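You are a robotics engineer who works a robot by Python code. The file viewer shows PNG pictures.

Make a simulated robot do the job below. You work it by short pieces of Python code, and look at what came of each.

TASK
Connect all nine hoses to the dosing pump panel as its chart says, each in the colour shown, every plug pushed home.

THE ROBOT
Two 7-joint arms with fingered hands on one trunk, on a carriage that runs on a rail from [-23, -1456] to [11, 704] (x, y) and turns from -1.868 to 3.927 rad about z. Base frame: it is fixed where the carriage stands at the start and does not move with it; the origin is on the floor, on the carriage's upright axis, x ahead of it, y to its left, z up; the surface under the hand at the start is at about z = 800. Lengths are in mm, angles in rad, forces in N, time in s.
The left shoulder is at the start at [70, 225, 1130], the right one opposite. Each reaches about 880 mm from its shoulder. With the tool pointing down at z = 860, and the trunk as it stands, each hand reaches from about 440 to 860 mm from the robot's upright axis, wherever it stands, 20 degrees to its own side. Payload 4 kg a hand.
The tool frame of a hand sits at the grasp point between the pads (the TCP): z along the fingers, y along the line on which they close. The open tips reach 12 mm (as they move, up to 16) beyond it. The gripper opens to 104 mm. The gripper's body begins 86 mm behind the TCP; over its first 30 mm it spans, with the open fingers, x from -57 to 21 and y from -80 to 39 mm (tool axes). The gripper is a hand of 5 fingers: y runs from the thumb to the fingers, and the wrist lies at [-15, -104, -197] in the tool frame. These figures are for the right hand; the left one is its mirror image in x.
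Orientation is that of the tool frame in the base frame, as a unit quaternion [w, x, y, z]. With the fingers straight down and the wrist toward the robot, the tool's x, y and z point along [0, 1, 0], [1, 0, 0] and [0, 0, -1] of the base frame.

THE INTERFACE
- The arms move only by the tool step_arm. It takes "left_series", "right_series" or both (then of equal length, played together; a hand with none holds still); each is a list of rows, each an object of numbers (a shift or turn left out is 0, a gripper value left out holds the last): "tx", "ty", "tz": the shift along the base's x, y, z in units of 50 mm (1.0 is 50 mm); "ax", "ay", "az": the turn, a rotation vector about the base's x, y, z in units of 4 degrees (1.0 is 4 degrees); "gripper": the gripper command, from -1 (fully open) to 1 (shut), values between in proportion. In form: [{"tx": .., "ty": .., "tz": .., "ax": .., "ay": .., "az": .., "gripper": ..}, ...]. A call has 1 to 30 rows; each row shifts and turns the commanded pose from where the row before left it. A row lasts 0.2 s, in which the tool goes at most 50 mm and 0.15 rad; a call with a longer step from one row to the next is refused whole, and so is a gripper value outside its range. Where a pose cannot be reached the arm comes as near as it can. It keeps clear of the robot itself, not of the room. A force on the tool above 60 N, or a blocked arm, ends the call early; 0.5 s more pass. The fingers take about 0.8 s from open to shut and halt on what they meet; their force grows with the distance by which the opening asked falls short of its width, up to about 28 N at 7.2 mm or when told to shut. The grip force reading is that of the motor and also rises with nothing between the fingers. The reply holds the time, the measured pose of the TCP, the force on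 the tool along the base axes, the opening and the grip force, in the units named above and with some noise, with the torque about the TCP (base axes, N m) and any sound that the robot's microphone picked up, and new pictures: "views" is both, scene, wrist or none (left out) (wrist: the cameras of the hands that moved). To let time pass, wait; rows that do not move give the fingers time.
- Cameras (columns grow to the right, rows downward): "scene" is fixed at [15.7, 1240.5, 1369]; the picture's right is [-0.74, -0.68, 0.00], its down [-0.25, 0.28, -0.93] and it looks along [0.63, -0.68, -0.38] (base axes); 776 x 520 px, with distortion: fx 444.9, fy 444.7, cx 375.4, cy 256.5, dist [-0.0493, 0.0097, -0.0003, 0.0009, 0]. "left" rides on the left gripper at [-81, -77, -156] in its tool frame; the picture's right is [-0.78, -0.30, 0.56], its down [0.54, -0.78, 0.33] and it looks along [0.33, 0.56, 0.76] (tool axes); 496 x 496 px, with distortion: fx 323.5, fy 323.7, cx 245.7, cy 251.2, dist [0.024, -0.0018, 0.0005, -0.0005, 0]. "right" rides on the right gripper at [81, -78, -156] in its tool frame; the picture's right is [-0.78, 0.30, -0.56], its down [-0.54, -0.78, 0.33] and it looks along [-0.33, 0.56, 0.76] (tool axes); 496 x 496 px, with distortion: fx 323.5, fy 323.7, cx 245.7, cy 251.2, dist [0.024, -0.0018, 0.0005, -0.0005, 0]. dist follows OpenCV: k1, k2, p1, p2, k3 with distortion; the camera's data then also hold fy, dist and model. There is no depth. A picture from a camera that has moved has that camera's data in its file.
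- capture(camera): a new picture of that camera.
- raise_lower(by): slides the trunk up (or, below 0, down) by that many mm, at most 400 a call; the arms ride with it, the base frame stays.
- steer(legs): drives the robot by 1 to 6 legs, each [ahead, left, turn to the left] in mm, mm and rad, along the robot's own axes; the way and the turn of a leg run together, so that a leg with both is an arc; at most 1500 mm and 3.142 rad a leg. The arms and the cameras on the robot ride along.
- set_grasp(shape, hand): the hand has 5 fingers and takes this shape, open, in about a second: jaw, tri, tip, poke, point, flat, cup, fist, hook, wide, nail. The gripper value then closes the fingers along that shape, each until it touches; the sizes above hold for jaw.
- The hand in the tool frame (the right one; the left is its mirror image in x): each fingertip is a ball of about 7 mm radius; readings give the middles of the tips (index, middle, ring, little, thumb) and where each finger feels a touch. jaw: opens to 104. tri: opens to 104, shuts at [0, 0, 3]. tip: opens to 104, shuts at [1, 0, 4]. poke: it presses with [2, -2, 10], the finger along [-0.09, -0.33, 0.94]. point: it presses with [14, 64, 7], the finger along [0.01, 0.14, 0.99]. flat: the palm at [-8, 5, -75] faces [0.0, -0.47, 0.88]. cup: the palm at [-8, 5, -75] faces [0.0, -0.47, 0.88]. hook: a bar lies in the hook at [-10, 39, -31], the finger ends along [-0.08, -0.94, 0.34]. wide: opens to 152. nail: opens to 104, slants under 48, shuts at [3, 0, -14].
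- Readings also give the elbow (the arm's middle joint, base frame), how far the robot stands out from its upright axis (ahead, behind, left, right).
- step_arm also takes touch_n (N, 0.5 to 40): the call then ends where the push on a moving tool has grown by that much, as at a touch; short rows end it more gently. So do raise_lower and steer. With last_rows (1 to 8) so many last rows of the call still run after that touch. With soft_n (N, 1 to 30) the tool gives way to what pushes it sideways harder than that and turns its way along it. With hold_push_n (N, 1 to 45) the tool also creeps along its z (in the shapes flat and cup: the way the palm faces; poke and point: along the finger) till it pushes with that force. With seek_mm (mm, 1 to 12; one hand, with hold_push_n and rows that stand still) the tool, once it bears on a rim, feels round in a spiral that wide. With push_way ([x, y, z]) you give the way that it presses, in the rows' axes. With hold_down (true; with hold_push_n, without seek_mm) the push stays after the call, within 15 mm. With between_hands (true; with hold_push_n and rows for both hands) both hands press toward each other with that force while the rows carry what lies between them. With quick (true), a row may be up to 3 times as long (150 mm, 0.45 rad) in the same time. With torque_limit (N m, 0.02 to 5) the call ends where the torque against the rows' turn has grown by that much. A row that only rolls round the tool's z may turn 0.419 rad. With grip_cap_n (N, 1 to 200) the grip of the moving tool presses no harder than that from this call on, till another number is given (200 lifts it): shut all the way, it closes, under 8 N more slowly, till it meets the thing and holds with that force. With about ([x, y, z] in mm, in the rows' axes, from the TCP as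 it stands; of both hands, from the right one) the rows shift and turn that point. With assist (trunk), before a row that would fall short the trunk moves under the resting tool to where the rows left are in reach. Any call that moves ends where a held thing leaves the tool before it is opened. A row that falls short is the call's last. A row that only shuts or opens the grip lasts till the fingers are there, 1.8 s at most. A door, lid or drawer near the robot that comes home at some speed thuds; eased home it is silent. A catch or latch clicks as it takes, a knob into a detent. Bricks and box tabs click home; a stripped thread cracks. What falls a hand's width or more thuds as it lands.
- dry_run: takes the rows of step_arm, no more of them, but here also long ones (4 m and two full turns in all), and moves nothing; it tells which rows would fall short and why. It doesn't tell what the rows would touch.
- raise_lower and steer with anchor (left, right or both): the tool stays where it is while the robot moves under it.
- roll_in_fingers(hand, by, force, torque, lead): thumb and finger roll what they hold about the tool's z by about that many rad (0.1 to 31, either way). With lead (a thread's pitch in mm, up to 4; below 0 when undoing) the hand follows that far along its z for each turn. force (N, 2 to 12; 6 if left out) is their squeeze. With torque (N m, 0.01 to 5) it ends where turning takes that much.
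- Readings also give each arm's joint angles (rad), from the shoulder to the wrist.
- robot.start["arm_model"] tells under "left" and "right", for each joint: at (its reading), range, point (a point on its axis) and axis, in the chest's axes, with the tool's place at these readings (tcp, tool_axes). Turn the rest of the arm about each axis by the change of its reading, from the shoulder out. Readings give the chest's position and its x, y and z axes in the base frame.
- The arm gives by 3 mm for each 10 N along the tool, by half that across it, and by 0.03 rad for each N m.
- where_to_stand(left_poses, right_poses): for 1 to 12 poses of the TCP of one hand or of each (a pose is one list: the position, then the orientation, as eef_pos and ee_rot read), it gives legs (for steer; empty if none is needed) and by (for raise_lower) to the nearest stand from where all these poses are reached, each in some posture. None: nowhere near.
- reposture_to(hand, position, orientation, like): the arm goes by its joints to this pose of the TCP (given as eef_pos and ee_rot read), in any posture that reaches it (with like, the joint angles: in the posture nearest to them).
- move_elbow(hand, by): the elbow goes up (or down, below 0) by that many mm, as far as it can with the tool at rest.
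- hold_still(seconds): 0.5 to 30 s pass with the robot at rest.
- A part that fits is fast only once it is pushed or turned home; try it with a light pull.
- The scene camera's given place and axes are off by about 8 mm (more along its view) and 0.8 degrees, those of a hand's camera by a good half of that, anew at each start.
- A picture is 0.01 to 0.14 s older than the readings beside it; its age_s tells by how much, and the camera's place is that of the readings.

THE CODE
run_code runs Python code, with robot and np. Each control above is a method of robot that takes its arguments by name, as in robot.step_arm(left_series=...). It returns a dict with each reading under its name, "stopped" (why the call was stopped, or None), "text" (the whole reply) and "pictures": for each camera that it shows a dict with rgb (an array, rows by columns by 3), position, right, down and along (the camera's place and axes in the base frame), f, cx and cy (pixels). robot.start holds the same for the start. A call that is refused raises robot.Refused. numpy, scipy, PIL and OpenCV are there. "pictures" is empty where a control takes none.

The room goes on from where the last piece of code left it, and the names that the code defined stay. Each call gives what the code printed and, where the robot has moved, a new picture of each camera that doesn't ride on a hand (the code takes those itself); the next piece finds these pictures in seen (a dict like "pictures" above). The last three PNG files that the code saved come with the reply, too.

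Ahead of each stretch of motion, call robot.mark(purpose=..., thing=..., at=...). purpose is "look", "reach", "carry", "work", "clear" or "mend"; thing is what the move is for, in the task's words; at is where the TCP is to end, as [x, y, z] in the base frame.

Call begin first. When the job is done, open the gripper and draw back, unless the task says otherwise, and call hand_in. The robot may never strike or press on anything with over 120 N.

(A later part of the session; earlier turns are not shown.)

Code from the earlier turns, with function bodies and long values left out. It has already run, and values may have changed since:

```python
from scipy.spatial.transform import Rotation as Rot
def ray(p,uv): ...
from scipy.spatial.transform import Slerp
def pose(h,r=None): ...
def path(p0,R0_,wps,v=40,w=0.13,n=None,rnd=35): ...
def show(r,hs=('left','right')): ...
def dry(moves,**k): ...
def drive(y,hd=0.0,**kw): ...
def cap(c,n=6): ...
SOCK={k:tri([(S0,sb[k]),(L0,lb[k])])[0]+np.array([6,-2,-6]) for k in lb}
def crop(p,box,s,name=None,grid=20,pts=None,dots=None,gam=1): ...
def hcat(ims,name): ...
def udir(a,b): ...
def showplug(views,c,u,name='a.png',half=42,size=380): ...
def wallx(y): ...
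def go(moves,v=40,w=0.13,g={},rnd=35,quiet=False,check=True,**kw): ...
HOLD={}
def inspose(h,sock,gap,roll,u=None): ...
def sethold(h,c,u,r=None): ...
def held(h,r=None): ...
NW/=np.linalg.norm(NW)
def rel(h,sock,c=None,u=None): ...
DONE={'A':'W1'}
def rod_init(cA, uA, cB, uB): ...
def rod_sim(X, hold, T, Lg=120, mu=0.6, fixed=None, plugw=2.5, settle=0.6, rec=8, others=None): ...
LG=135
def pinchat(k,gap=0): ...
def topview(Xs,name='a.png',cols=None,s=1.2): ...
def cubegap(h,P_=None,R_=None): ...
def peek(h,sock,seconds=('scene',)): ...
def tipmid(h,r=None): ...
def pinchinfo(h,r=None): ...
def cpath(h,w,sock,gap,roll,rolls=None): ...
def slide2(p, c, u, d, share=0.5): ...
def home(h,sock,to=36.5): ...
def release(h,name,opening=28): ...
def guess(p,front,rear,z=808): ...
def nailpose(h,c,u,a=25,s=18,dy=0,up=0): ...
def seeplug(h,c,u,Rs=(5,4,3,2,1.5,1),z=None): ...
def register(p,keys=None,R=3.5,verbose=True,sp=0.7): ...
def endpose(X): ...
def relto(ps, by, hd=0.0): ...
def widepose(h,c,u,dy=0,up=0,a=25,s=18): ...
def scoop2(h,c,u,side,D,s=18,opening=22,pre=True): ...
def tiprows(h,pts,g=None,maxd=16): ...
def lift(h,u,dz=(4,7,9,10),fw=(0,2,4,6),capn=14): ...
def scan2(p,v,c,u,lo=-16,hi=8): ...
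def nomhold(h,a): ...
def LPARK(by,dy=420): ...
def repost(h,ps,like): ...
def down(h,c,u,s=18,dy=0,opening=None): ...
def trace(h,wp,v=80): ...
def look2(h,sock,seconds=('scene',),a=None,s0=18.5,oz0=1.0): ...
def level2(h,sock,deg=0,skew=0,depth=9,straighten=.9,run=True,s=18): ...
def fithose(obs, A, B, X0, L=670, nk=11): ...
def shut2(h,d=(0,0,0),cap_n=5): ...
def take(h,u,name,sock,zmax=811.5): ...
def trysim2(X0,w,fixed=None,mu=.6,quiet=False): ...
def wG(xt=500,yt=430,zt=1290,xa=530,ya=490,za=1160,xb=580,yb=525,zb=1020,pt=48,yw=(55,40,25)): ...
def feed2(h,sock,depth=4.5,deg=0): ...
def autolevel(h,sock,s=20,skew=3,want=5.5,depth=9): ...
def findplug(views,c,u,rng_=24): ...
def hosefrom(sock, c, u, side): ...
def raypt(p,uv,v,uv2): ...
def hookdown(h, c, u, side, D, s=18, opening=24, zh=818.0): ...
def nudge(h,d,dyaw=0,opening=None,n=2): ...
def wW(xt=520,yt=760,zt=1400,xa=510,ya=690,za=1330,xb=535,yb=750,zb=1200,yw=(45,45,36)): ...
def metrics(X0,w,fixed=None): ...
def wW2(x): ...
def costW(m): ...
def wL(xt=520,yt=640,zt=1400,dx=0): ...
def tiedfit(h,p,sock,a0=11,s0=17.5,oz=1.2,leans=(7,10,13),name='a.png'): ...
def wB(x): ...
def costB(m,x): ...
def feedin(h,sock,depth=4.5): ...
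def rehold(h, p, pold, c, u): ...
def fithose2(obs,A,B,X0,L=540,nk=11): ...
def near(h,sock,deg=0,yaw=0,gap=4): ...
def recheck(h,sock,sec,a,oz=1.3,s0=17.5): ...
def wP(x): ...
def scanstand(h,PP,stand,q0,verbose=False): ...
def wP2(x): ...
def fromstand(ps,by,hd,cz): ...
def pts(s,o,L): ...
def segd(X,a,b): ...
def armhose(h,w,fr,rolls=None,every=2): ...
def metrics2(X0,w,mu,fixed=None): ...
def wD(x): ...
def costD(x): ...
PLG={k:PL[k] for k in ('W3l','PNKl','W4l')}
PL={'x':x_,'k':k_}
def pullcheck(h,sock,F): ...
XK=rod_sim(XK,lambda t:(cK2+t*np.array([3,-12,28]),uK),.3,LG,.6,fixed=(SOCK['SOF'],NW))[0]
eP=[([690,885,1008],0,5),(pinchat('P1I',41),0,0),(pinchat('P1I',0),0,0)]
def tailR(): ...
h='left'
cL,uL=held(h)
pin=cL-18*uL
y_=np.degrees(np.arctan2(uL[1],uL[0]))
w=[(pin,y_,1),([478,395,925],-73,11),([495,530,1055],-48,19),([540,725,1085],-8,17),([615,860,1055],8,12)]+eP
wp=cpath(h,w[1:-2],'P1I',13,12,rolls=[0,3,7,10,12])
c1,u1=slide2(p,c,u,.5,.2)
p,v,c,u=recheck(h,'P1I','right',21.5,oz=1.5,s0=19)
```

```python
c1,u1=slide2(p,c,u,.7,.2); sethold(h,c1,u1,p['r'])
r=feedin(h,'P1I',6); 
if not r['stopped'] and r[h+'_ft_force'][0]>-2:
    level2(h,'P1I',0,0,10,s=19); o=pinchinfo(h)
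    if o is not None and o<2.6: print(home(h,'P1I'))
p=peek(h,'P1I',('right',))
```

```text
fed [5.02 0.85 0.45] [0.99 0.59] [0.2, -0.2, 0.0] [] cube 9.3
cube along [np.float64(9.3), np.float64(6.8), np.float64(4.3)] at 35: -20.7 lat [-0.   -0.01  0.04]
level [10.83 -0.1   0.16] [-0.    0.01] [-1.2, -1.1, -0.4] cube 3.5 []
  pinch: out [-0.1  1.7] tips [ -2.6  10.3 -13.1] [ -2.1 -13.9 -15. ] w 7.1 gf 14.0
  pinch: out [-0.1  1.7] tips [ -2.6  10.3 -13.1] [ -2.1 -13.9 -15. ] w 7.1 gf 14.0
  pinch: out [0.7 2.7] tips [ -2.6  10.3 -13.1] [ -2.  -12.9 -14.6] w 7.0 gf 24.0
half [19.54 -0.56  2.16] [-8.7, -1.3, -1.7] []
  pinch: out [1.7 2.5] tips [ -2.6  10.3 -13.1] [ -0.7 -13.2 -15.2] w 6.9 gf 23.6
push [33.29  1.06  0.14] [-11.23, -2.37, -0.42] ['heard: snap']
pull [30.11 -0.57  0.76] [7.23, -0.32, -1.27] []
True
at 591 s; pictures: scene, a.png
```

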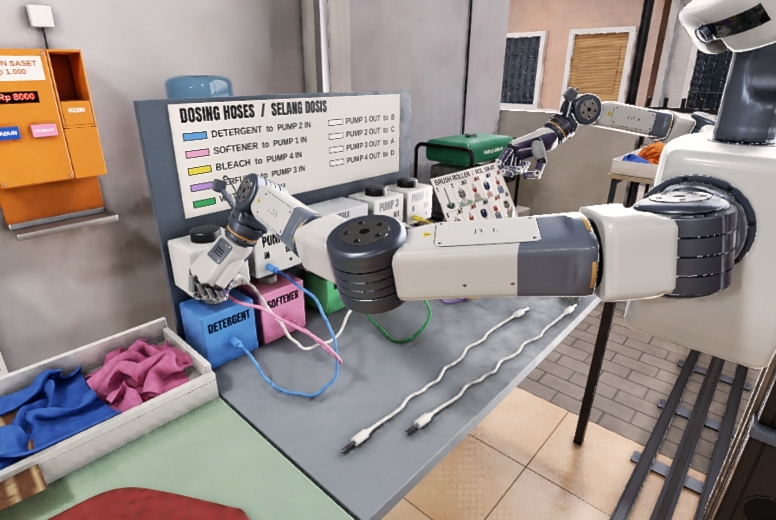

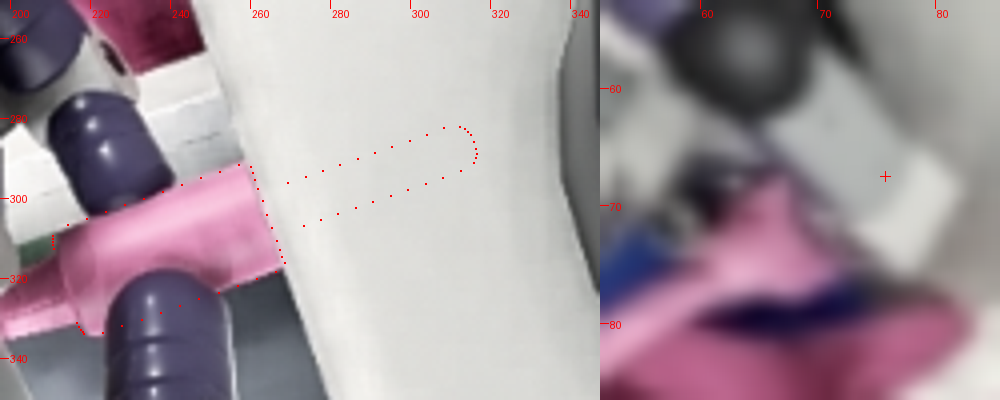

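```python
DONE['P1I']='pink'
v=register(cap('scene',12),verbose=False); pR=register(cap('right',6),verbose=False)
c3,u3=guess(pR,((1110-744)/1.5,690/1.5),((1088-744)/1.5,665/1.5)); res=findplug([pR,v],c3,udir(np.radians(-90),0),12); c3,u3=res[0],res[1]; print(c3,np.degrees(np.arctan2(u3[1],u3[0]))); showplug([pR,v],c3,u3,'a.png')
X3=rod_init(c3,u3,*PLG['W3l']); X3=rod_sim(X3,lambda t:(c3+t*np.array([0,-12,28]),u3),.3,LG,.6,settle=.3)[0]; pin=X3[0]-18*u3
eC=[([685,515,1015],0,5),(pinchat('C',41),0,0),(pinchat('C',0),0,0)]; ms=[]
for w in ([(pin,-90,1),([425,275,930],-84,12),([480,350,1060],-58,22),([580,460,1070],-22,15)]+eC,
          [(pin,-90,1),([435,275,930],-80,12),([510,340,1060],-52,22),([600,450,1070],-22,15)]+eC):
    m=metrics2(X3,w,.6); ms.append(m); print(round(m['ym'],1),round(m['ye'],1),round(m['minx']),m['end'].round().tolist(),m['yaw'])
topview([m['X'] for m in ms]+[ms[0]['fr'][16],ms[0]['fr'][22]],'b.png')
HOLD['left']=nomhold('left',22)
wpK=[nailpose('left',c3,u3,25,18,0,0)]+cpath('left',w[:-2],'C',-29,-16,rolls=[0,0,0,-8,-16]); PP=path(*wpK[0],wpK[1:],v=90,w=.3)
for by in (470,420,380,340,300):
    mm,ee,out=scanstand('left',PP,(by,0,1200),[.6,.3,-1.06,1.9,.1,-1.35,1.6]); j=int(np.argmin([o[2] for o in out])); print(by,'m %.2f e %.0f'%(mm,ee),'at',PP[j][0].round(),out[j][0].round(1),'pick elb',out[0][3][3].round(),'end',out[-1][0].round(2),out[-1][3][3].round())
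```

```text
[417.5  255.12 808.  ] -98.19068418591513
7.5 -4.0 390 [390.0, 842.0, 804.0] 110
8.7 -1.5 396 [396.0, 832.0, 804.0] 106
470 m 0.00 e 15 at [764. 522. 982.] [ 1.4 -0.4 -1.6  0.2  0.5 -1.6  2.2] pick elb [277. 693. 926.] end [ 1.44 -0.4  -1.57  0.17  0.52 -1.62  2.22] [ 378.  544. 1161.]
420 m 0.05 e 0 at [ 686.  512. 1006.] [ 0.9 -0.3 -0.5  1.1 -0.8 -2.   1.8] pick elb [257. 687. 915.] end [ 1.42 -0.34 -1.28  0.18  0.22 -1.63  2.16] [ 387.  514. 1157.]
380 m 0.09 e 0 at [ 590.  427. 1055.] [ 0.6 -0.2 -0.6  1.9 -0.7 -1.9  1.5] pick elb [237. 680. 910.] end [ 1.39 -0.1  -1.36  0.55  0.31 -1.77  2.19] [ 406.  551. 1142.]
340 m 0.13 e 0 at [ 590.  427. 1055.] [ 1.6  0.5 -1.7  2.   0.7 -1.9  2.8] pick elb [218. 674. 910.] end [ 1.37  0.03 -1.37  0.71  0.33 -1.79  2.19] [ 410.  556. 1137.]
300 m 0.13 e 0 at [ 636.  474. 1038.] [ 1.7  0.5 -1.8  1.8  0.8 -1.9  2.7] pick elb [199. 667. 916.] end [ 1.08 -0.07 -0.48  0.81 -0.61 -1.74  1.81] [ 383.  492. 1057.]
at 591 s; pictures: a.png, b.png
```

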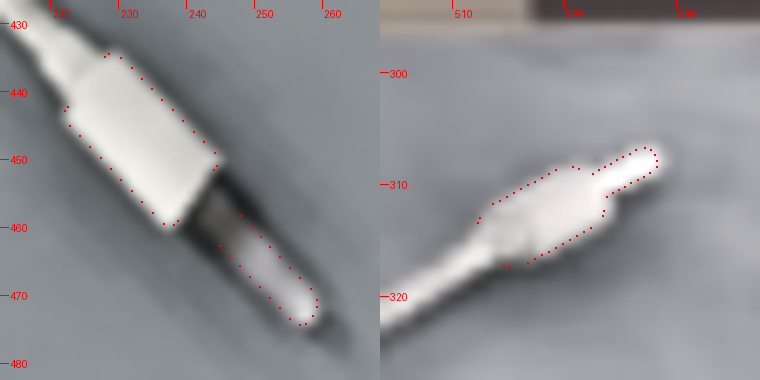

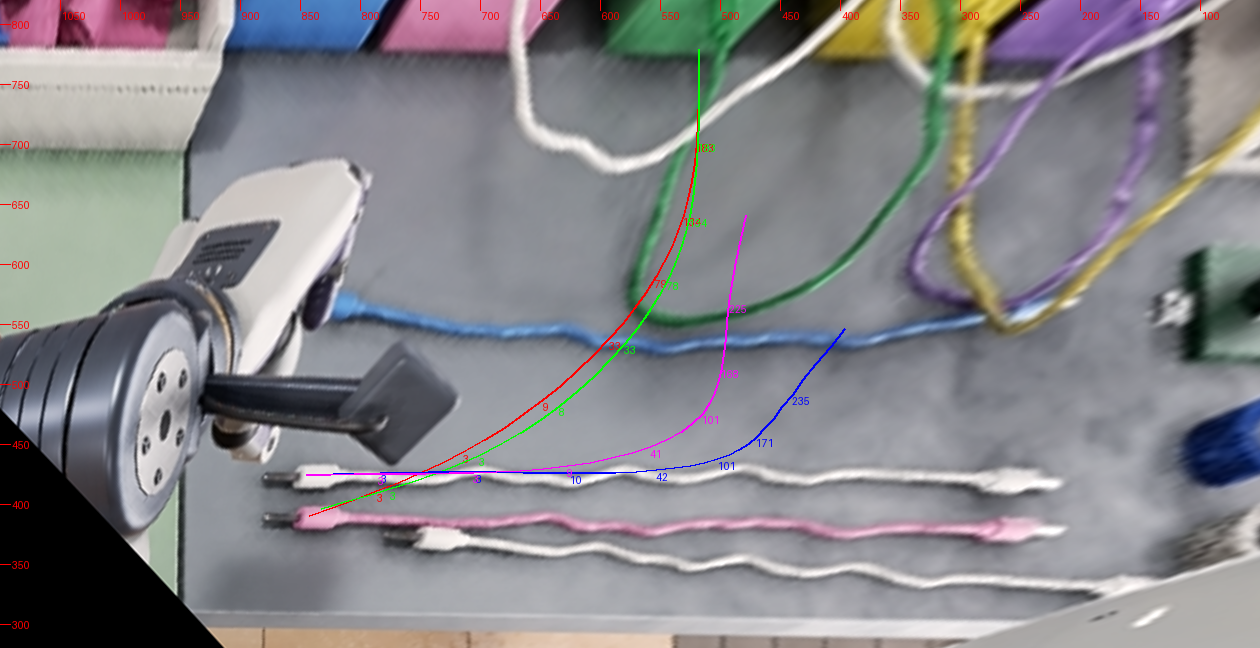

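```python
u3=udir(np.radians(-96),0); tg=nailpose(h,c3,u3,25,18,0,24)
rdy=relto((tg[0]+[30,70,190],tg[1]),320); P_,R_=pose(h); up=-R_[:,2]; Rm=Slerp([0,1],Rot.from_matrix([R_,rdy[1]]))(.15).as_matrix()
def tailL():
    P_,R_=pose(h); return [(P_+25*up-4*NW,None),(P_+60*up-55*NW,None),(np.array([620,830,1070.]),Rm),rdy]
dry({h:tailL()}); trace(h,tailL())
```

```text
18 rows: every row is in reach
left fingertips at the last pose, as now bent (base frame): [[455.0, 491.0, 1020.0], [448.0, 521.0, 1058.0], [448.0, 539.0, 1056.0], [448.0, 552.0, 1055.0], [433.0, 493.0, 1023.0]]
[ 743.  891. 1000.] [ 1.47  0.73 -1.39  1.05  0.9  -1.47  2.09] e 0.0 m 0.54 elb [ 343.  904. 1175.] wr [ 653.  823. 1193.]
[ 681.  885. 1034.] [ 1.6   0.93 -1.53  1.42  1.01 -1.54  2.2 ] e 0.0 m 0.46 elb [ 296.  953. 1204.] wr [ 587.  820. 1226.]
[ 631.  839. 1062.] [ 1.69  1.04 -1.57  1.72  1.05 -1.57  2.2 ] e 0.0 m 0.44 elb [ 264.  976. 1219.] wr [ 523.  790. 1252.]
[ 597.  783. 1061.] [ 1.66  1.09 -1.52  1.94  1.04 -1.53  2.15] e 0.0 m 0.47 elb [ 252.  985. 1213.] wr [ 475.  757. 1247.]
[ 568.  724. 1051.] [ 1.58  1.09 -1.46  2.09  1.   -1.47  2.08] e 0.0 m 0.42 elb [ 252.  985. 1200.] wr [ 438.  726. 1233.]
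[ 539.  666. 1040.] [ 1.5   1.06 -1.41  2.21  0.96 -1.41  1.99] e 0.0 m 0.30 elb [ 261.  979. 1187.] wr [ 408.  696. 1219.]
[ 510.  607. 1029.] [ 1.43  0.99 -1.38  2.29  0.91 -1.36  1.89] e 0.0 m 0.23 elb [ 278.  967. 1173.] wr [ 385.  666. 1206.]
[ 480.  549. 1019.] [ 1.38  0.89 -1.37  2.33  0.88 -1.31  1.78] e 0.0 m 0.19 elb [ 302.  945. 1157.] wr [ 369.  633. 1193.]
[ 460.  508. 1011.] [ 1.35  0.8  -1.38  2.33  0.86 -1.27  1.69] e 0.0 m 0.18 elb [ 321.  924. 1146.] wr [ 361.  608. 1185.]
[ 450.  487. 1008.] [ 1.34  0.76 -1.38  2.32  0.85 -1.25  1.65] e 0.0 m 0.19 elb [ 331.  912. 1140.] wr [ 358.  595. 1181.]
at 591 s; pictures: scene
```

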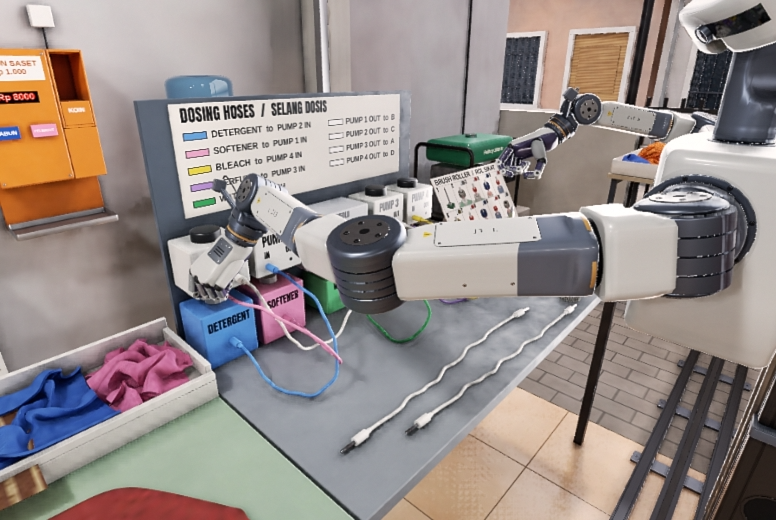

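```python
wp=release(h,'pink hose',22); r=go({h:tailL()},rnd=20,g={h:24})
robot.mark(purpose="reach",thing="white hose",at=tg[0].round().tolist())
r=drive(320,0.); show(r,('left','right'))
pR=register(cap('right',4)); pL=register(cap('left',4)); hcat([crop(pL,(0,0,496,496),1.5,None,50),crop(pR,(0,0,496,496),1.5,None,50)],'a.png')
res=findplug([pR],c3,u3,6); c,u=res[0],res[1]; print(c,np.degrees(np.arctan2(u[1],u[0])))
tg=nailpose(h,c,u,25,18,0,24); wp=[(tg[0]+[5,15,70],tg[1]),tg]; dry({h:wp}); trace(h,wp)
```

```text
left [ 446.7  486.5 1007.8] F [-0.4 -0.7 -0.8] w 24.3 gf 0.1 q [ 1.29  0.73 -1.34  2.33  0.83 -1.3   1.64] elb [ 333.  908. 1131.]
  | left joints allow a turn about the tool's z of: [0.873, -1.571]
  err [-3.27 -0.95  0.15] 0.37
[[0.20913116725635394, -150.50036747889618, 0.004]] [6.4, 317.5, 0.014]
left [ 444.8  337.1 1007.8] F [-0.1  0.5 -1.1] w 24.3 gf 0.1 q [ 1.29  0.74 -1.34  2.33  0.84 -1.29  1.64] elb [ 330.  758. 1129.]
right [ 455.3  135.4 1145.2] F [ 0.2 -0.7 -0.4] w 22.5 gf 0.1 q [ 2.1   1.35 -1.81  2.17 -1.24  0.88 -2.4 ] elb [ 162. -236. 1241.]
  reg right {'C': [-0.1, -0.0], 'D': [-0.0, -0.0], 'P4O': [0.0, 0.0], 'P2O': [0.1, 0.0]} [ 0.42 -0.78 -0.16  0.09  0.03 -0.61]
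  reg left {'D': [-0.1, -0.1], 'P4O': [0.1, 0.1]} [ 0.38 -0.26 -0.46 -1.35  0.41  0.47]
[417.28 255.08 808.  ] -97.80729306163528
7 rows: every row is in reach
left fingertips at the last pose, as now bent (base frame): [[441.0, 268.0, 832.0], [420.0, 295.0, 857.0], [420.0, 314.0, 857.0], [421.0, 327.0, 859.0], [402.0, 275.0, 832.0]]
[440. 326. 982.] [ 1.24  0.69 -1.39  2.32  0.74 -1.28  1.65] e 0.0 m 0.20 elb [ 329.  750. 1112.] wr [ 349.  433. 1155.]
[432. 302. 930.] [ 1.01  0.61 -1.34  2.27  0.55 -1.3   1.6 ] e 0.0 m 0.25 elb [ 317.  726. 1048.] wr [ 342.  411. 1103.]
[424. 282. 876.] [ 0.75  0.52 -1.26  2.19  0.37 -1.29  1.47] e 0.0 m 0.33 elb [282. 701. 981.] wr [ 335.  392. 1050.]
[421. 273. 837.] [ 0.57  0.47 -1.18  2.11  0.26 -1.24  1.36] e 0.0 m 0.40 elb [245. 683. 940.] wr [ 332.  383. 1011.]
[420. 269. 818.] [ 0.49  0.44 -1.15  2.07  0.21 -1.21  1.31] e 0.0 m 0.44 elb [226. 674. 925.] wr [331. 379. 991.]
at 598 s; pictures: scene, a.png
```

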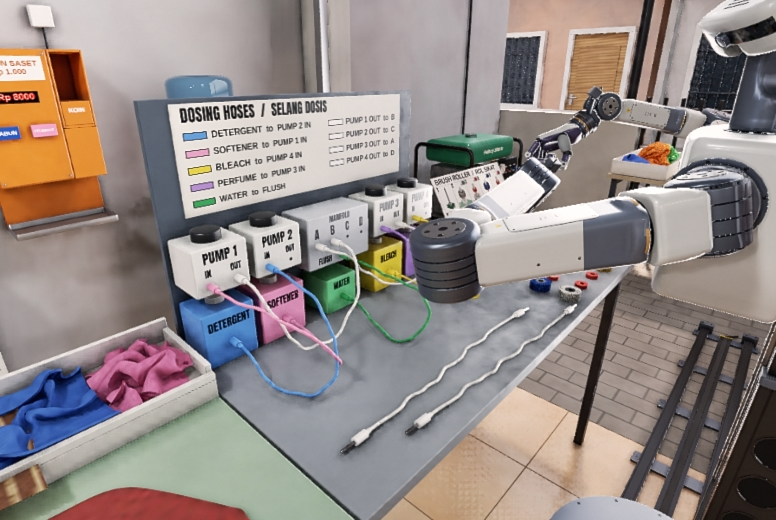

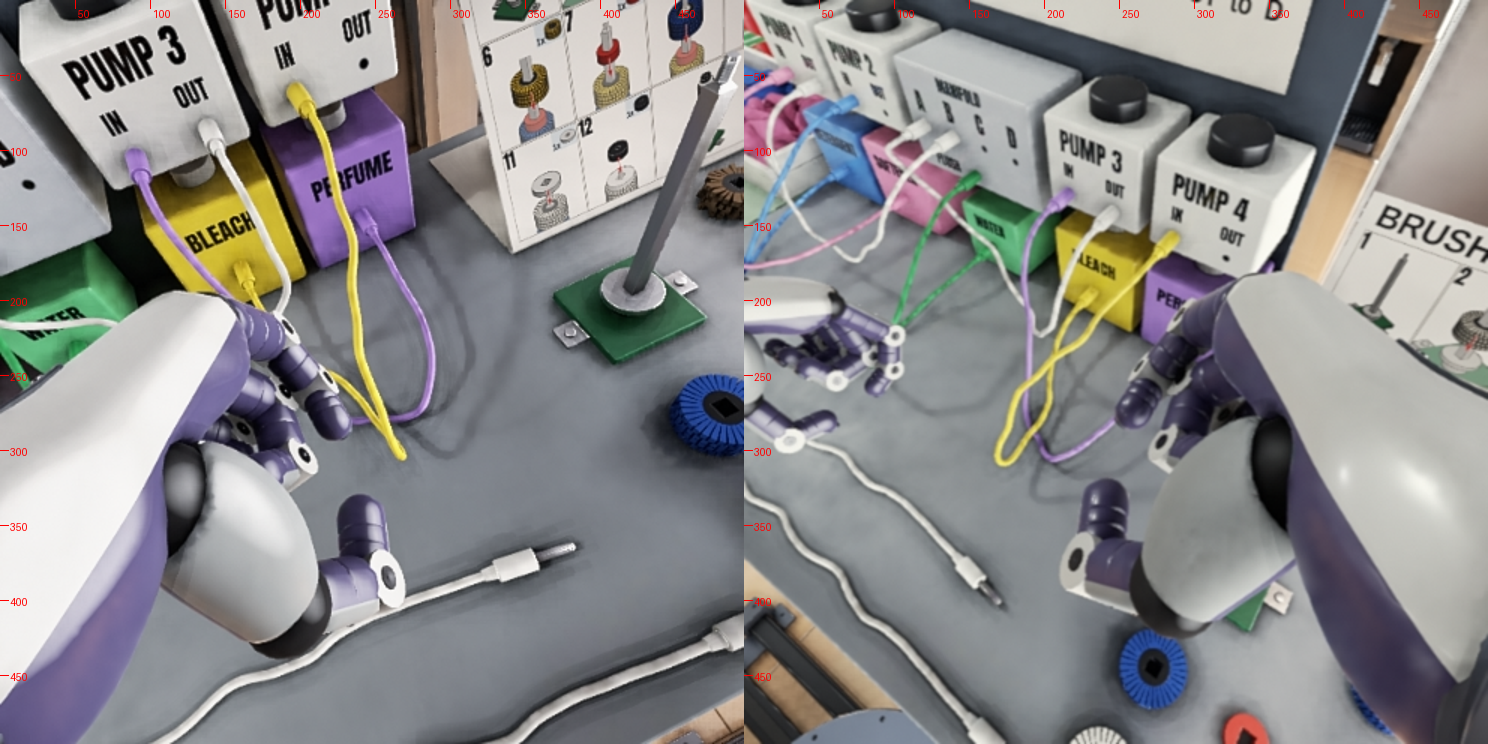

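```python
res=findplug([pR,pL],c,u,3); c,u=res[0],res[1]; print(c,np.degrees(np.arctan2(u[1],u[0])))
tg=nailpose(h,c,u,25,18.5,0,24); wp=[(tg[0]+[5,15,70],tg[1]),tg]
r=go({h:wp},g={h:24}); c,u,p=seeplug(h,c,u); print(tipmid(h))
```

```text
[417.58 254.51 808.02] -98.22394312865146
left [421.5 266.9 817. ] F [-0.1 -0.1 -1. ] w 24.3 gf 0.1 q [ 0.93  0.52 -1.6   2.07  0.26 -1.11  1.74] elb [ 313.  697. 1012.]
  | left joints allow a turn about the tool's z of: [6.109, -1.745]
  err [ 1.31 -1.63 -0.68] 0.31
plug [416.82 253.92 808.  ] [-0.14 -0.99  0.  ] yaw -98.3 [0.33] [58] tips [441.72 266.98 830.06] [403.25 274.19 831.52]
[422.48 270.58 830.79]
at 600 s; pictures: scene, a.png
```

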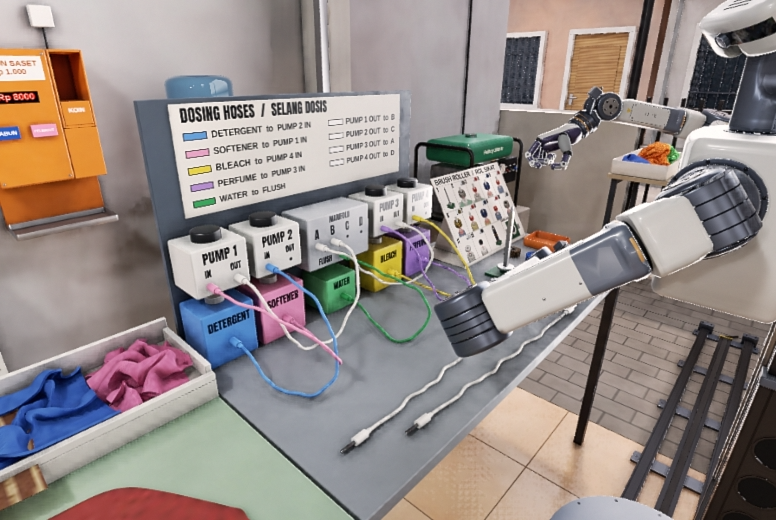

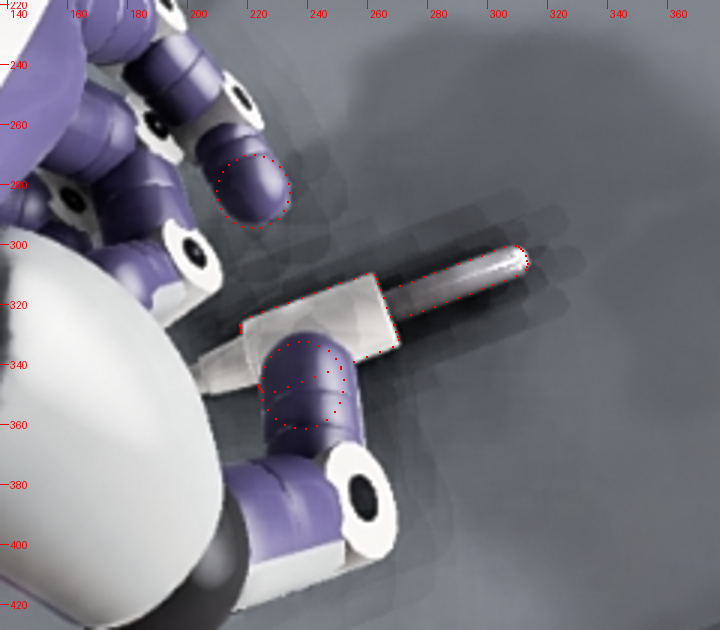

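```python
down(h,c,u,18.5); p=take(h,u,'white hose','C')
if p is not None:
    cL,uL=held(h); pin=cL-18*uL; y_=np.degrees(np.arctan2(uL[1],uL[0]))
    w=[(pin,y_,1),([428,275,930],-90,12),([485,355,1055],-60,19),([585,470,1060],-22,12)]+eC
    m=metrics2(X3,w,.6); print(round(m['ym'],1),round(m['ye'],1),round(m['minx']),m['end'].round().tolist(),m['yaw'])
    wp=cpath(h,w[1:-2],'C',13,-16,rolls=[0,0,-6,-16]); dry({h:wp},v=34); trace(h,wp)
```

```text
tips [437.7 268.7 807.9] [398.4 276.1 808.6] touch [None, [423.7, 289.3, 811.2], None, None, None] F [-0.1, -0.2, 1.9] w 25.3 gf 0.0 ["stopped in row 8 (left hand): the force on the tool changed by as much as was asked; the commanded pose now lies on the row's line, as far along as the tool got"]
 mid [418.06 272.4  808.24] want [419.5  272.23 808.  ]
  tips [428.7 270.9 807.3] [404.5 275.7 807.9] touch [[425.9, 271.2, 806.5], None, None, None, [410.1, 274.7, 807.5]] F [-0.2, 0.3, 2.0] w 10.3 gf 5.2 []
 mid [416.6  273.34 807.62]
  tips [427.2 257.8 837. ] [403.7 263.3 836.9] touch [[422.8, 259.0, 835.8], None, None, None, [408.8, 261.8, 836.1]] F [-0.6, -0.2, -0.2] w 8.9 gf 6.1 []
  alts [(109.2, 22.2, 0.2), (109.2, 22.2, 0.2), (109.2, 22.2, 0.1), (109.2, 22.2, 0.1), (109.2, 22.2, 0.1), (109.2, 22.2, 0.1)]
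tip [407.71 213.16 839.1 ] pitch 2.8 yaw -100.2 | lean,skew,grip,oy,oz [22.15 -2.26 18.68  0.74  0.15]
  pinch: out [1.2 0.8] tips [ -4.   10.8 -13.8] [ -1.8 -13.3 -14.4] w 8.9 gf 6.1
5.9 -5.4 389 [389.0, 845.0, 804.0] 111
20 rows: every row is in reach
left fingertips at the last pose, as now bent (base frame): [[719.0, 530.0, 998.0], [690.0, 507.0, 1030.0], [673.0, 505.0, 1029.0], [660.0, 502.0, 1028.0], [717.0, 506.0, 992.0]]
[421. 262. 861.] [ 0.58  0.44 -1.17  2.16  0.23 -1.29  1.45] e 0.0 m 0.36 elb [248. 675. 938.] wr [ 325.  377. 1027.]
[436. 281. 931.] [ 0.72  0.5  -1.16  2.29  0.28 -1.42  1.71] e 0.0 m 0.23 elb [279. 691. 972.] wr [ 320.  394. 1085.]
[464. 317. 990.] [ 0.95  0.56 -1.21  2.36  0.36 -1.58  2.03] e 0.0 m 0.16 elb [ 317.  711. 1031.] wr [ 321.  408. 1136.]
[ 493.  355. 1038.] [ 1.26  0.61 -1.33  2.36  0.51 -1.69  2.35] e 0.0 m 0.16 elb [ 346.  727. 1114.] wr [ 330.  413. 1180.]
[ 529.  397. 1044.] [ 1.46  0.62 -1.5   2.27  0.61 -1.78  2.55] e 0.0 m 0.23 elb [ 356.  728. 1168.] wr [ 358.  408. 1188.]
[ 564.  440. 1046.] [ 1.63  0.59 -1.66  2.13  0.73 -1.83  2.71] e 0.0 m 0.17 elb [ 363.  719. 1214.] wr [ 399.  401. 1191.]
[ 606.  477. 1039.] [ 1.73  0.5  -1.81  1.91  0.84 -1.86  2.8 ] e 0.0 m 0.15 elb [ 374.  694. 1243.] wr [ 457.  391. 1183.]
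[ 658.  504. 1016.] [ 1.72  0.34 -1.92  1.54  0.92 -1.87  2.78] e 0.0 m 0.14 elb [ 394.  644. 1241.] wr [ 541.  373. 1154.]
[698. 520. 996.] [ 1.63  0.23 -1.89  1.22  0.88 -1.87  2.64] e 0.0 m 0.14 elb [ 406.  608. 1213.] wr [ 604.  369. 1132.]
[720. 523. 982.] [ 1.55  0.19 -1.8   1.04  0.79 -1.84  2.48] e 0.0 m 0.16 elb [ 409.  591. 1187.] wr [ 634.  372. 1123.]
at 606 s; pictures: scene, a.png
```

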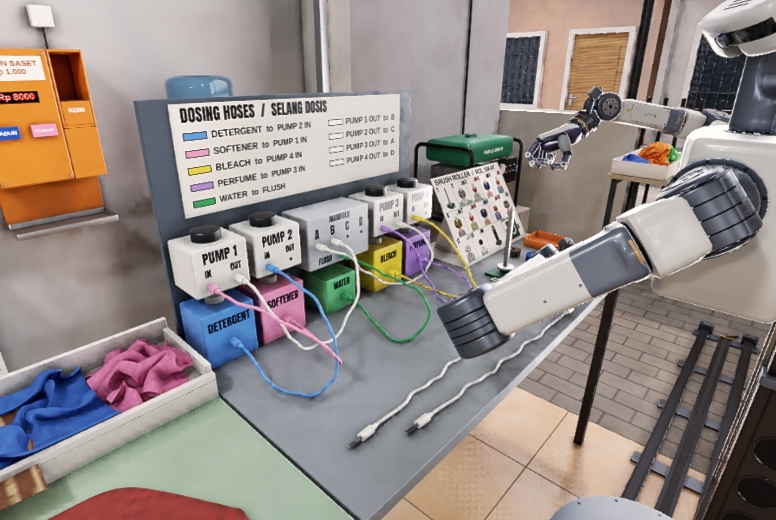

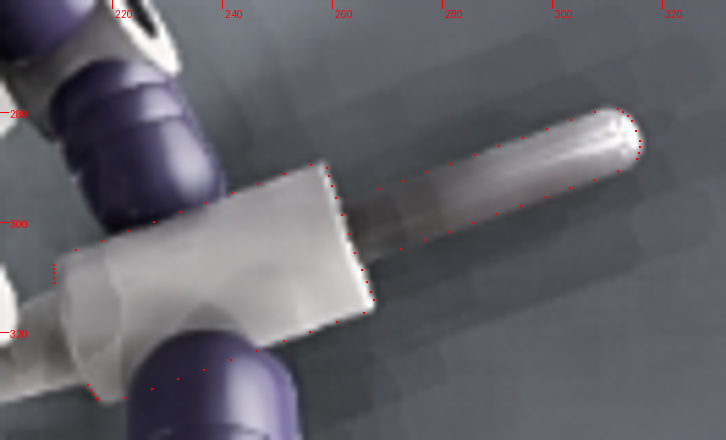

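```python
robot.mark(purpose="carry",thing="white hose",at=wp[-1][0].round().tolist())
r=go({h:wp},v=34,g={h:0},grip_cap_n=14); pinchinfo(h)
p,vs,c,u,ds=look2(h,'C',('scene','right'),a=19,s0=18.7)
```

```text
left [722.2 525.6 984.3] F [0.2 1.3 0.4] w 9.0 gf 6.3 q [ 1.49  0.21 -1.68  1.06  0.67 -1.89  2.44] elb [ 410.  597. 1171.]
  | left_touch: [[-2.9, 5.7, -13.7], -, -, -, [-1.4, -8.5, -13.8]]
  | left joints allow a turn about the tool's z of: [2.269, -0.873]
  err [2.   2.71 2.  ] 0.54
  pinch: out [-0.6  2.7] tips [ -3.2  11.4 -12.9] [ -3.9 -12.2 -15.7] w 9.0 gf 6.3
  reg left {'C': [-0.1, -0.0], 'D': [0.1, -0.0]} [-1.06 -0.74 -1.31  0.11  0.18 -0.84]
[('scene', 2, None), ('right', 1, array([ 0.06,  0.25,  0.1 ,  0.09, -0.1 ,  0.14]))]
  alts [(76.0, 16.5, 3.5), (75.9, 16.5, 3.5), (75.4, 16.6, 3.5), (75.2, 16.8, 3.3), (75.2, 16.9, 3.3), (75.2, 16.9, 3.3)]
tip [765.9  521.66 998.83] pitch 6.0 yaw -1.6 | lean,skew,grip,oy,oz [16.54 -0.85 17.52  1.65  3.52]
rel [-12.76   3.93   3.24] [-0.67  5.96]
scan scene -4.6 [12 12 10  7  6 10 19 23 23 17 10  7  8 12 15 15 13 11  8  6  4  3  2  2  1]
scan right -7.6 [10  9  9  9  7  7  8  8  8  8  8  7  6  6  4  3  2  1  1  1  1  1  1  1  1]
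at 611 s; pictures: scene, a.png
```

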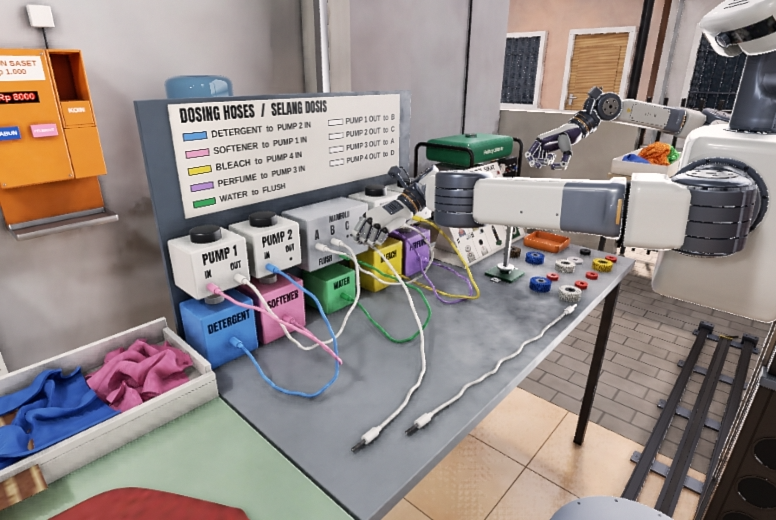

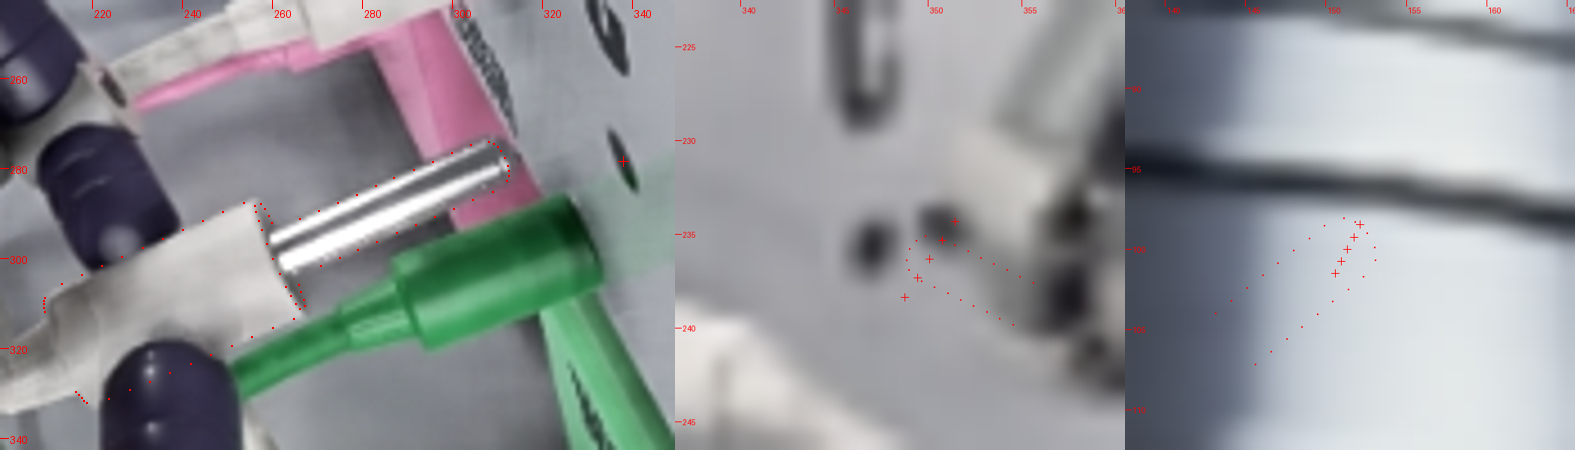

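```python
c1,u1=slide2(p,c,u,-4.8,.45); sethold(h,c1,u1,p['r']); print(rel(h,'C'))
robot.mark(purpose="work",thing="white hose plug into C",at=inspose(h,'C',-29,-16)[0].round().tolist())
near(h,'C',-3,0); p,v,c,u=recheck(h,'C','scene',13,oz=1.2,s0=17.5); print(scan2(p,v,c,u,-8,8))
```

```text
(array([-13.39,   0.76,   6.79]), array([-2.8 ,  8.35]))
cube at depth -5.5
at the hole [-5.31 -1.22 -3.52] [-1.82  5.58]
  reg left {'C': [-0.0, 0.0], 'D': [0.0, -0.0]} [-0.07 -0.58  0.04  0.1  -0.01 -0.15]
was [-5.31 -1.22 -3.52] [-1.82  5.58]
  alts [(99.4, 13.5, 0.9), (99.3, 13.4, 0.9), (99.3, 13.4, 0.9), (99.3, 13.4, 0.9), (99.2, 13.4, 0.9), (99.2, 13.4, 0.9)]
tip [775.19 515.89 994.84] pitch 6.0 yaw -1.6 | lean,skew,grip,oy,oz [13.47 -1.06 17.91 -0.48  0.87]
rel [-3.38 -1.71 -0.75] [-0.75  6.03]
scan scene -1.2 [10 14 15 14 14 11 11 10 12 15 13 13 11 10 10 13 14]
-1.1835112242520294
at 612 s; pictures: scene, a.png
```

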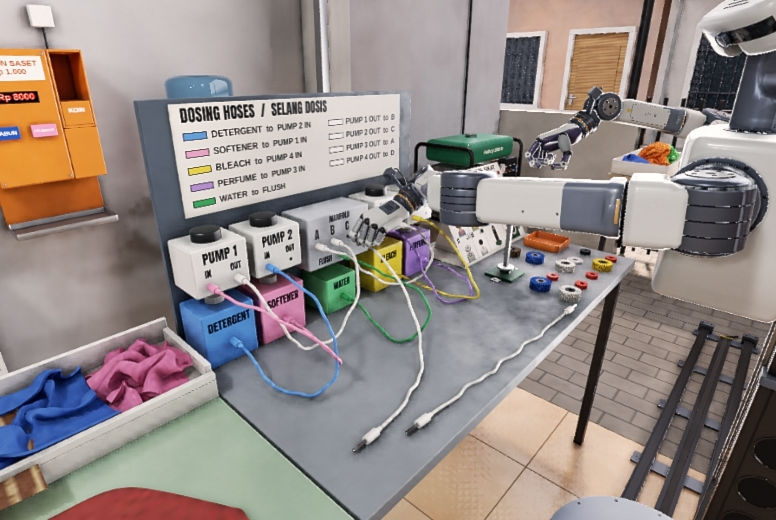

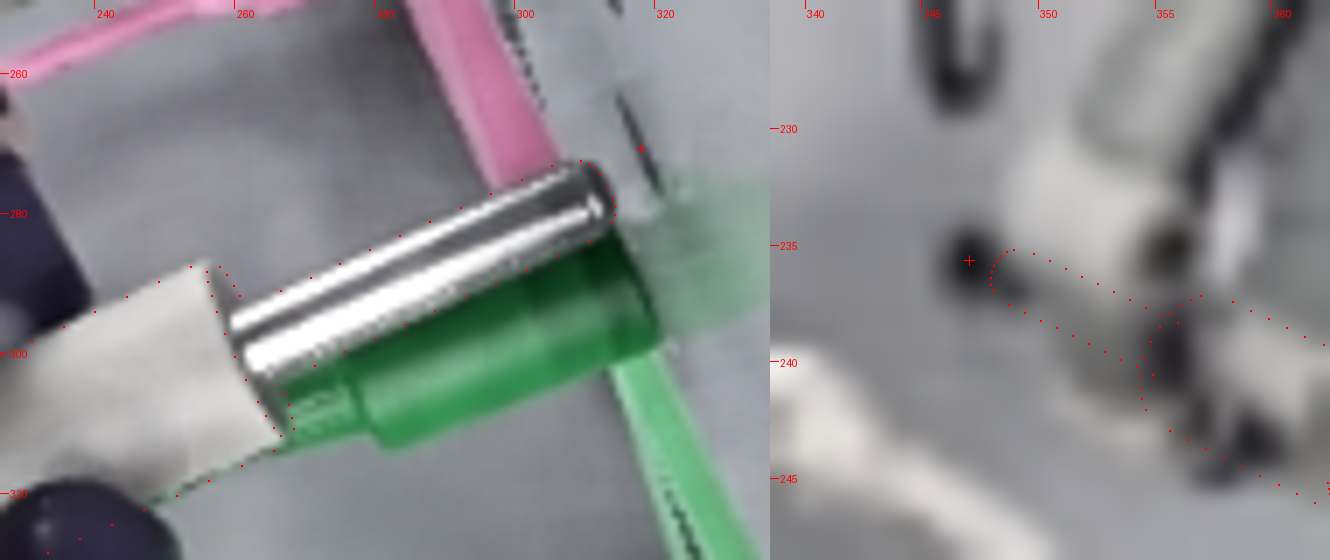

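```python
c1,u1=slide2(p,c,u,.5,.2); sethold(h,c1,u1,p['r'])
def onwall(p,uv):
    d=ray(p,uv); o=p['position']; t=(wallx(546)+PL['k']*(o[1]-546)-o[0])/(d[0]-PL['k']*d[1]); return o+t*d
print('pump3 top front corners',onwall(pR,((1047-744)/1.5,111/1.5)),onwall(pR,((1146-744)/1.5,146/1.5)))
crop(pR,(190,35,310,160),6,'a.png',10); crop(register(cap('scene',6),verbose=False),(160,195,300,275),7,'b.png',10)
P_,R_=pose(h); print(cubegap(h,P_+39*NW,R_))
```

```text
pump3 top front corners [ 777.04  413.26 1068.49] [ 775.24  296.99 1070.04]
(np.float64(-34.793536666121696), array([ 794.23,  385.46, 1134.88]))
at 612 s; pictures: a.png, b.png
```

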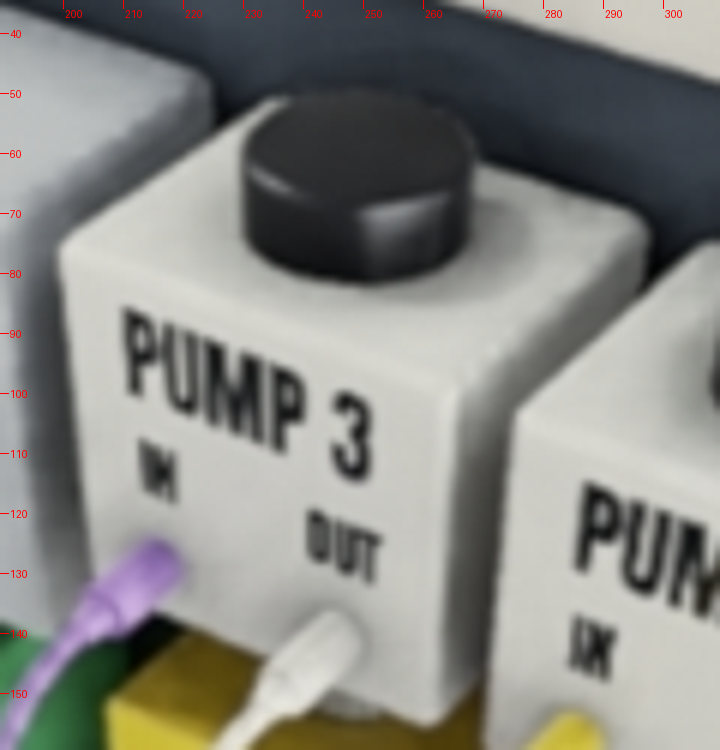

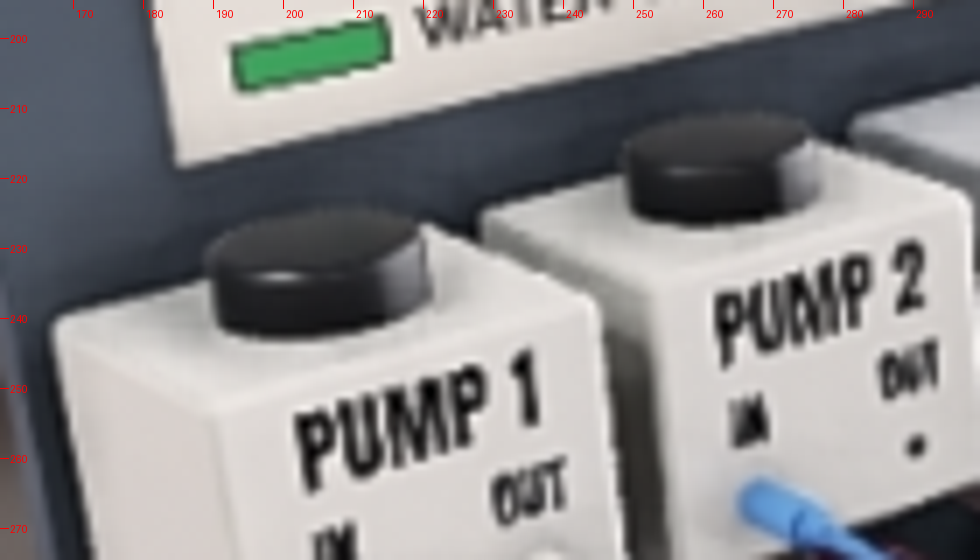

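```python
r=feedin(h,'C',5); p=peek(h,'C',('scene',)); pinchinfo(h)
```

```text
fed [ 4.47 -1.26  0.78] [-0.43  5.66] [-0.1, -0.3, -0.3] [] cube -3.6
  pinch: out [0.7 1.9] tips [ -4.3  11.4 -14.1] [ -3.9 -12.2 -15.7] w 9.5 gf 6.5
at 613 s; pictures: scene, a.png
```

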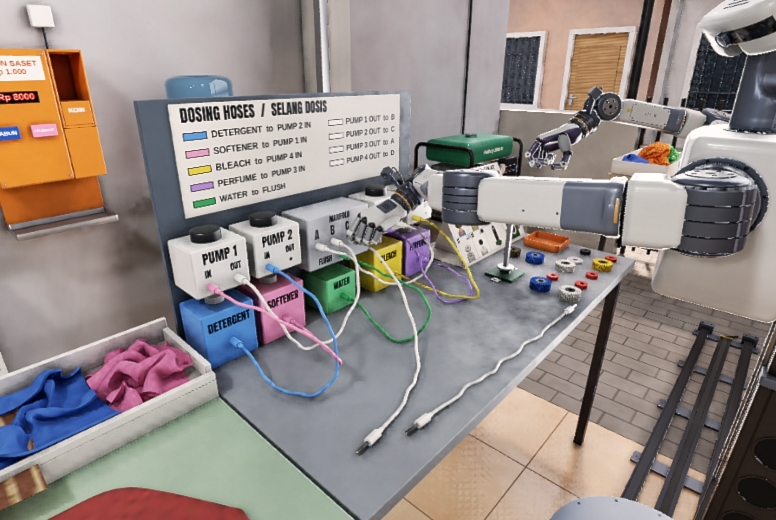

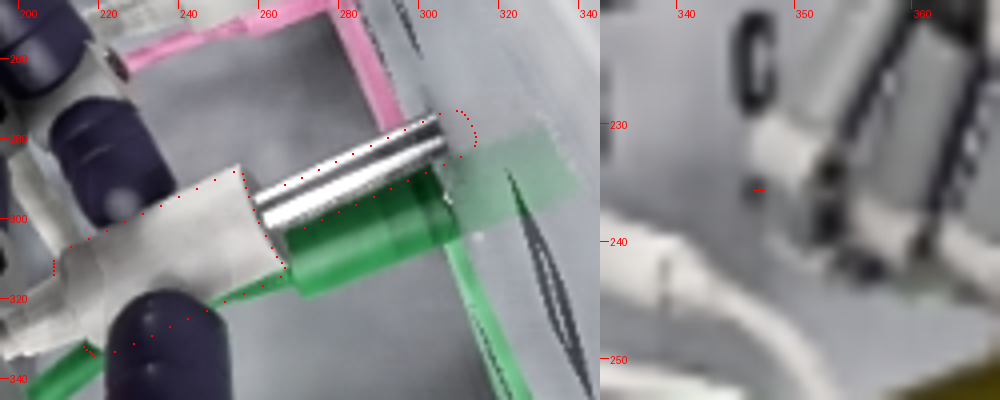

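```python
level2(h,'C',3,0,s=18); o=pinchinfo(h)
if o is not None and o<2.6: print(home(h,'C'))
p=peek(h,'C',('scene',))
```

```text
cube along [np.float64(-3.6), np.float64(-0.8), np.float64(2.0)] at 35: -24.0 lat [0.01 0.81 3.52]
level [ 9.06 -0.4  -2.01] [ 0.13 -0.05] [-0.2, -0.2, -0.6] cube 0.5 []
  pinch: out [0.  2.6] tips [ -4.3  11.4 -14.1] [ -3.9 -12.2 -15.7] w 9.5 gf 6.4
  pinch: out [0.  2.6] tips [ -4.3  11.4 -14.1] [ -3.9 -12.2 -15.7] w 9.5 gf 6.4
  pinch: out [2.7 1.4] tips [ -4.1   9.5 -13.7] [ -0.6 -12.7 -16.2] w 8.2 gf 23.8
half [20.73 -0.25  1.02] [-7.5, -0.4, 0.3] []
  pinch: out [1.7 1.9] tips [ -4.1   9.5 -13.7] [  0.  -12.5 -16. ] w 8.0 gf 24.4
push [33.37  0.54  0.46] [-10.09, 0.09, -0.17] ['heard: snap']
pull [28.44 -0.83 -0.69] [5.5, -0.13, 0.94] []
True
at 618 s; pictures: scene, a.png
```

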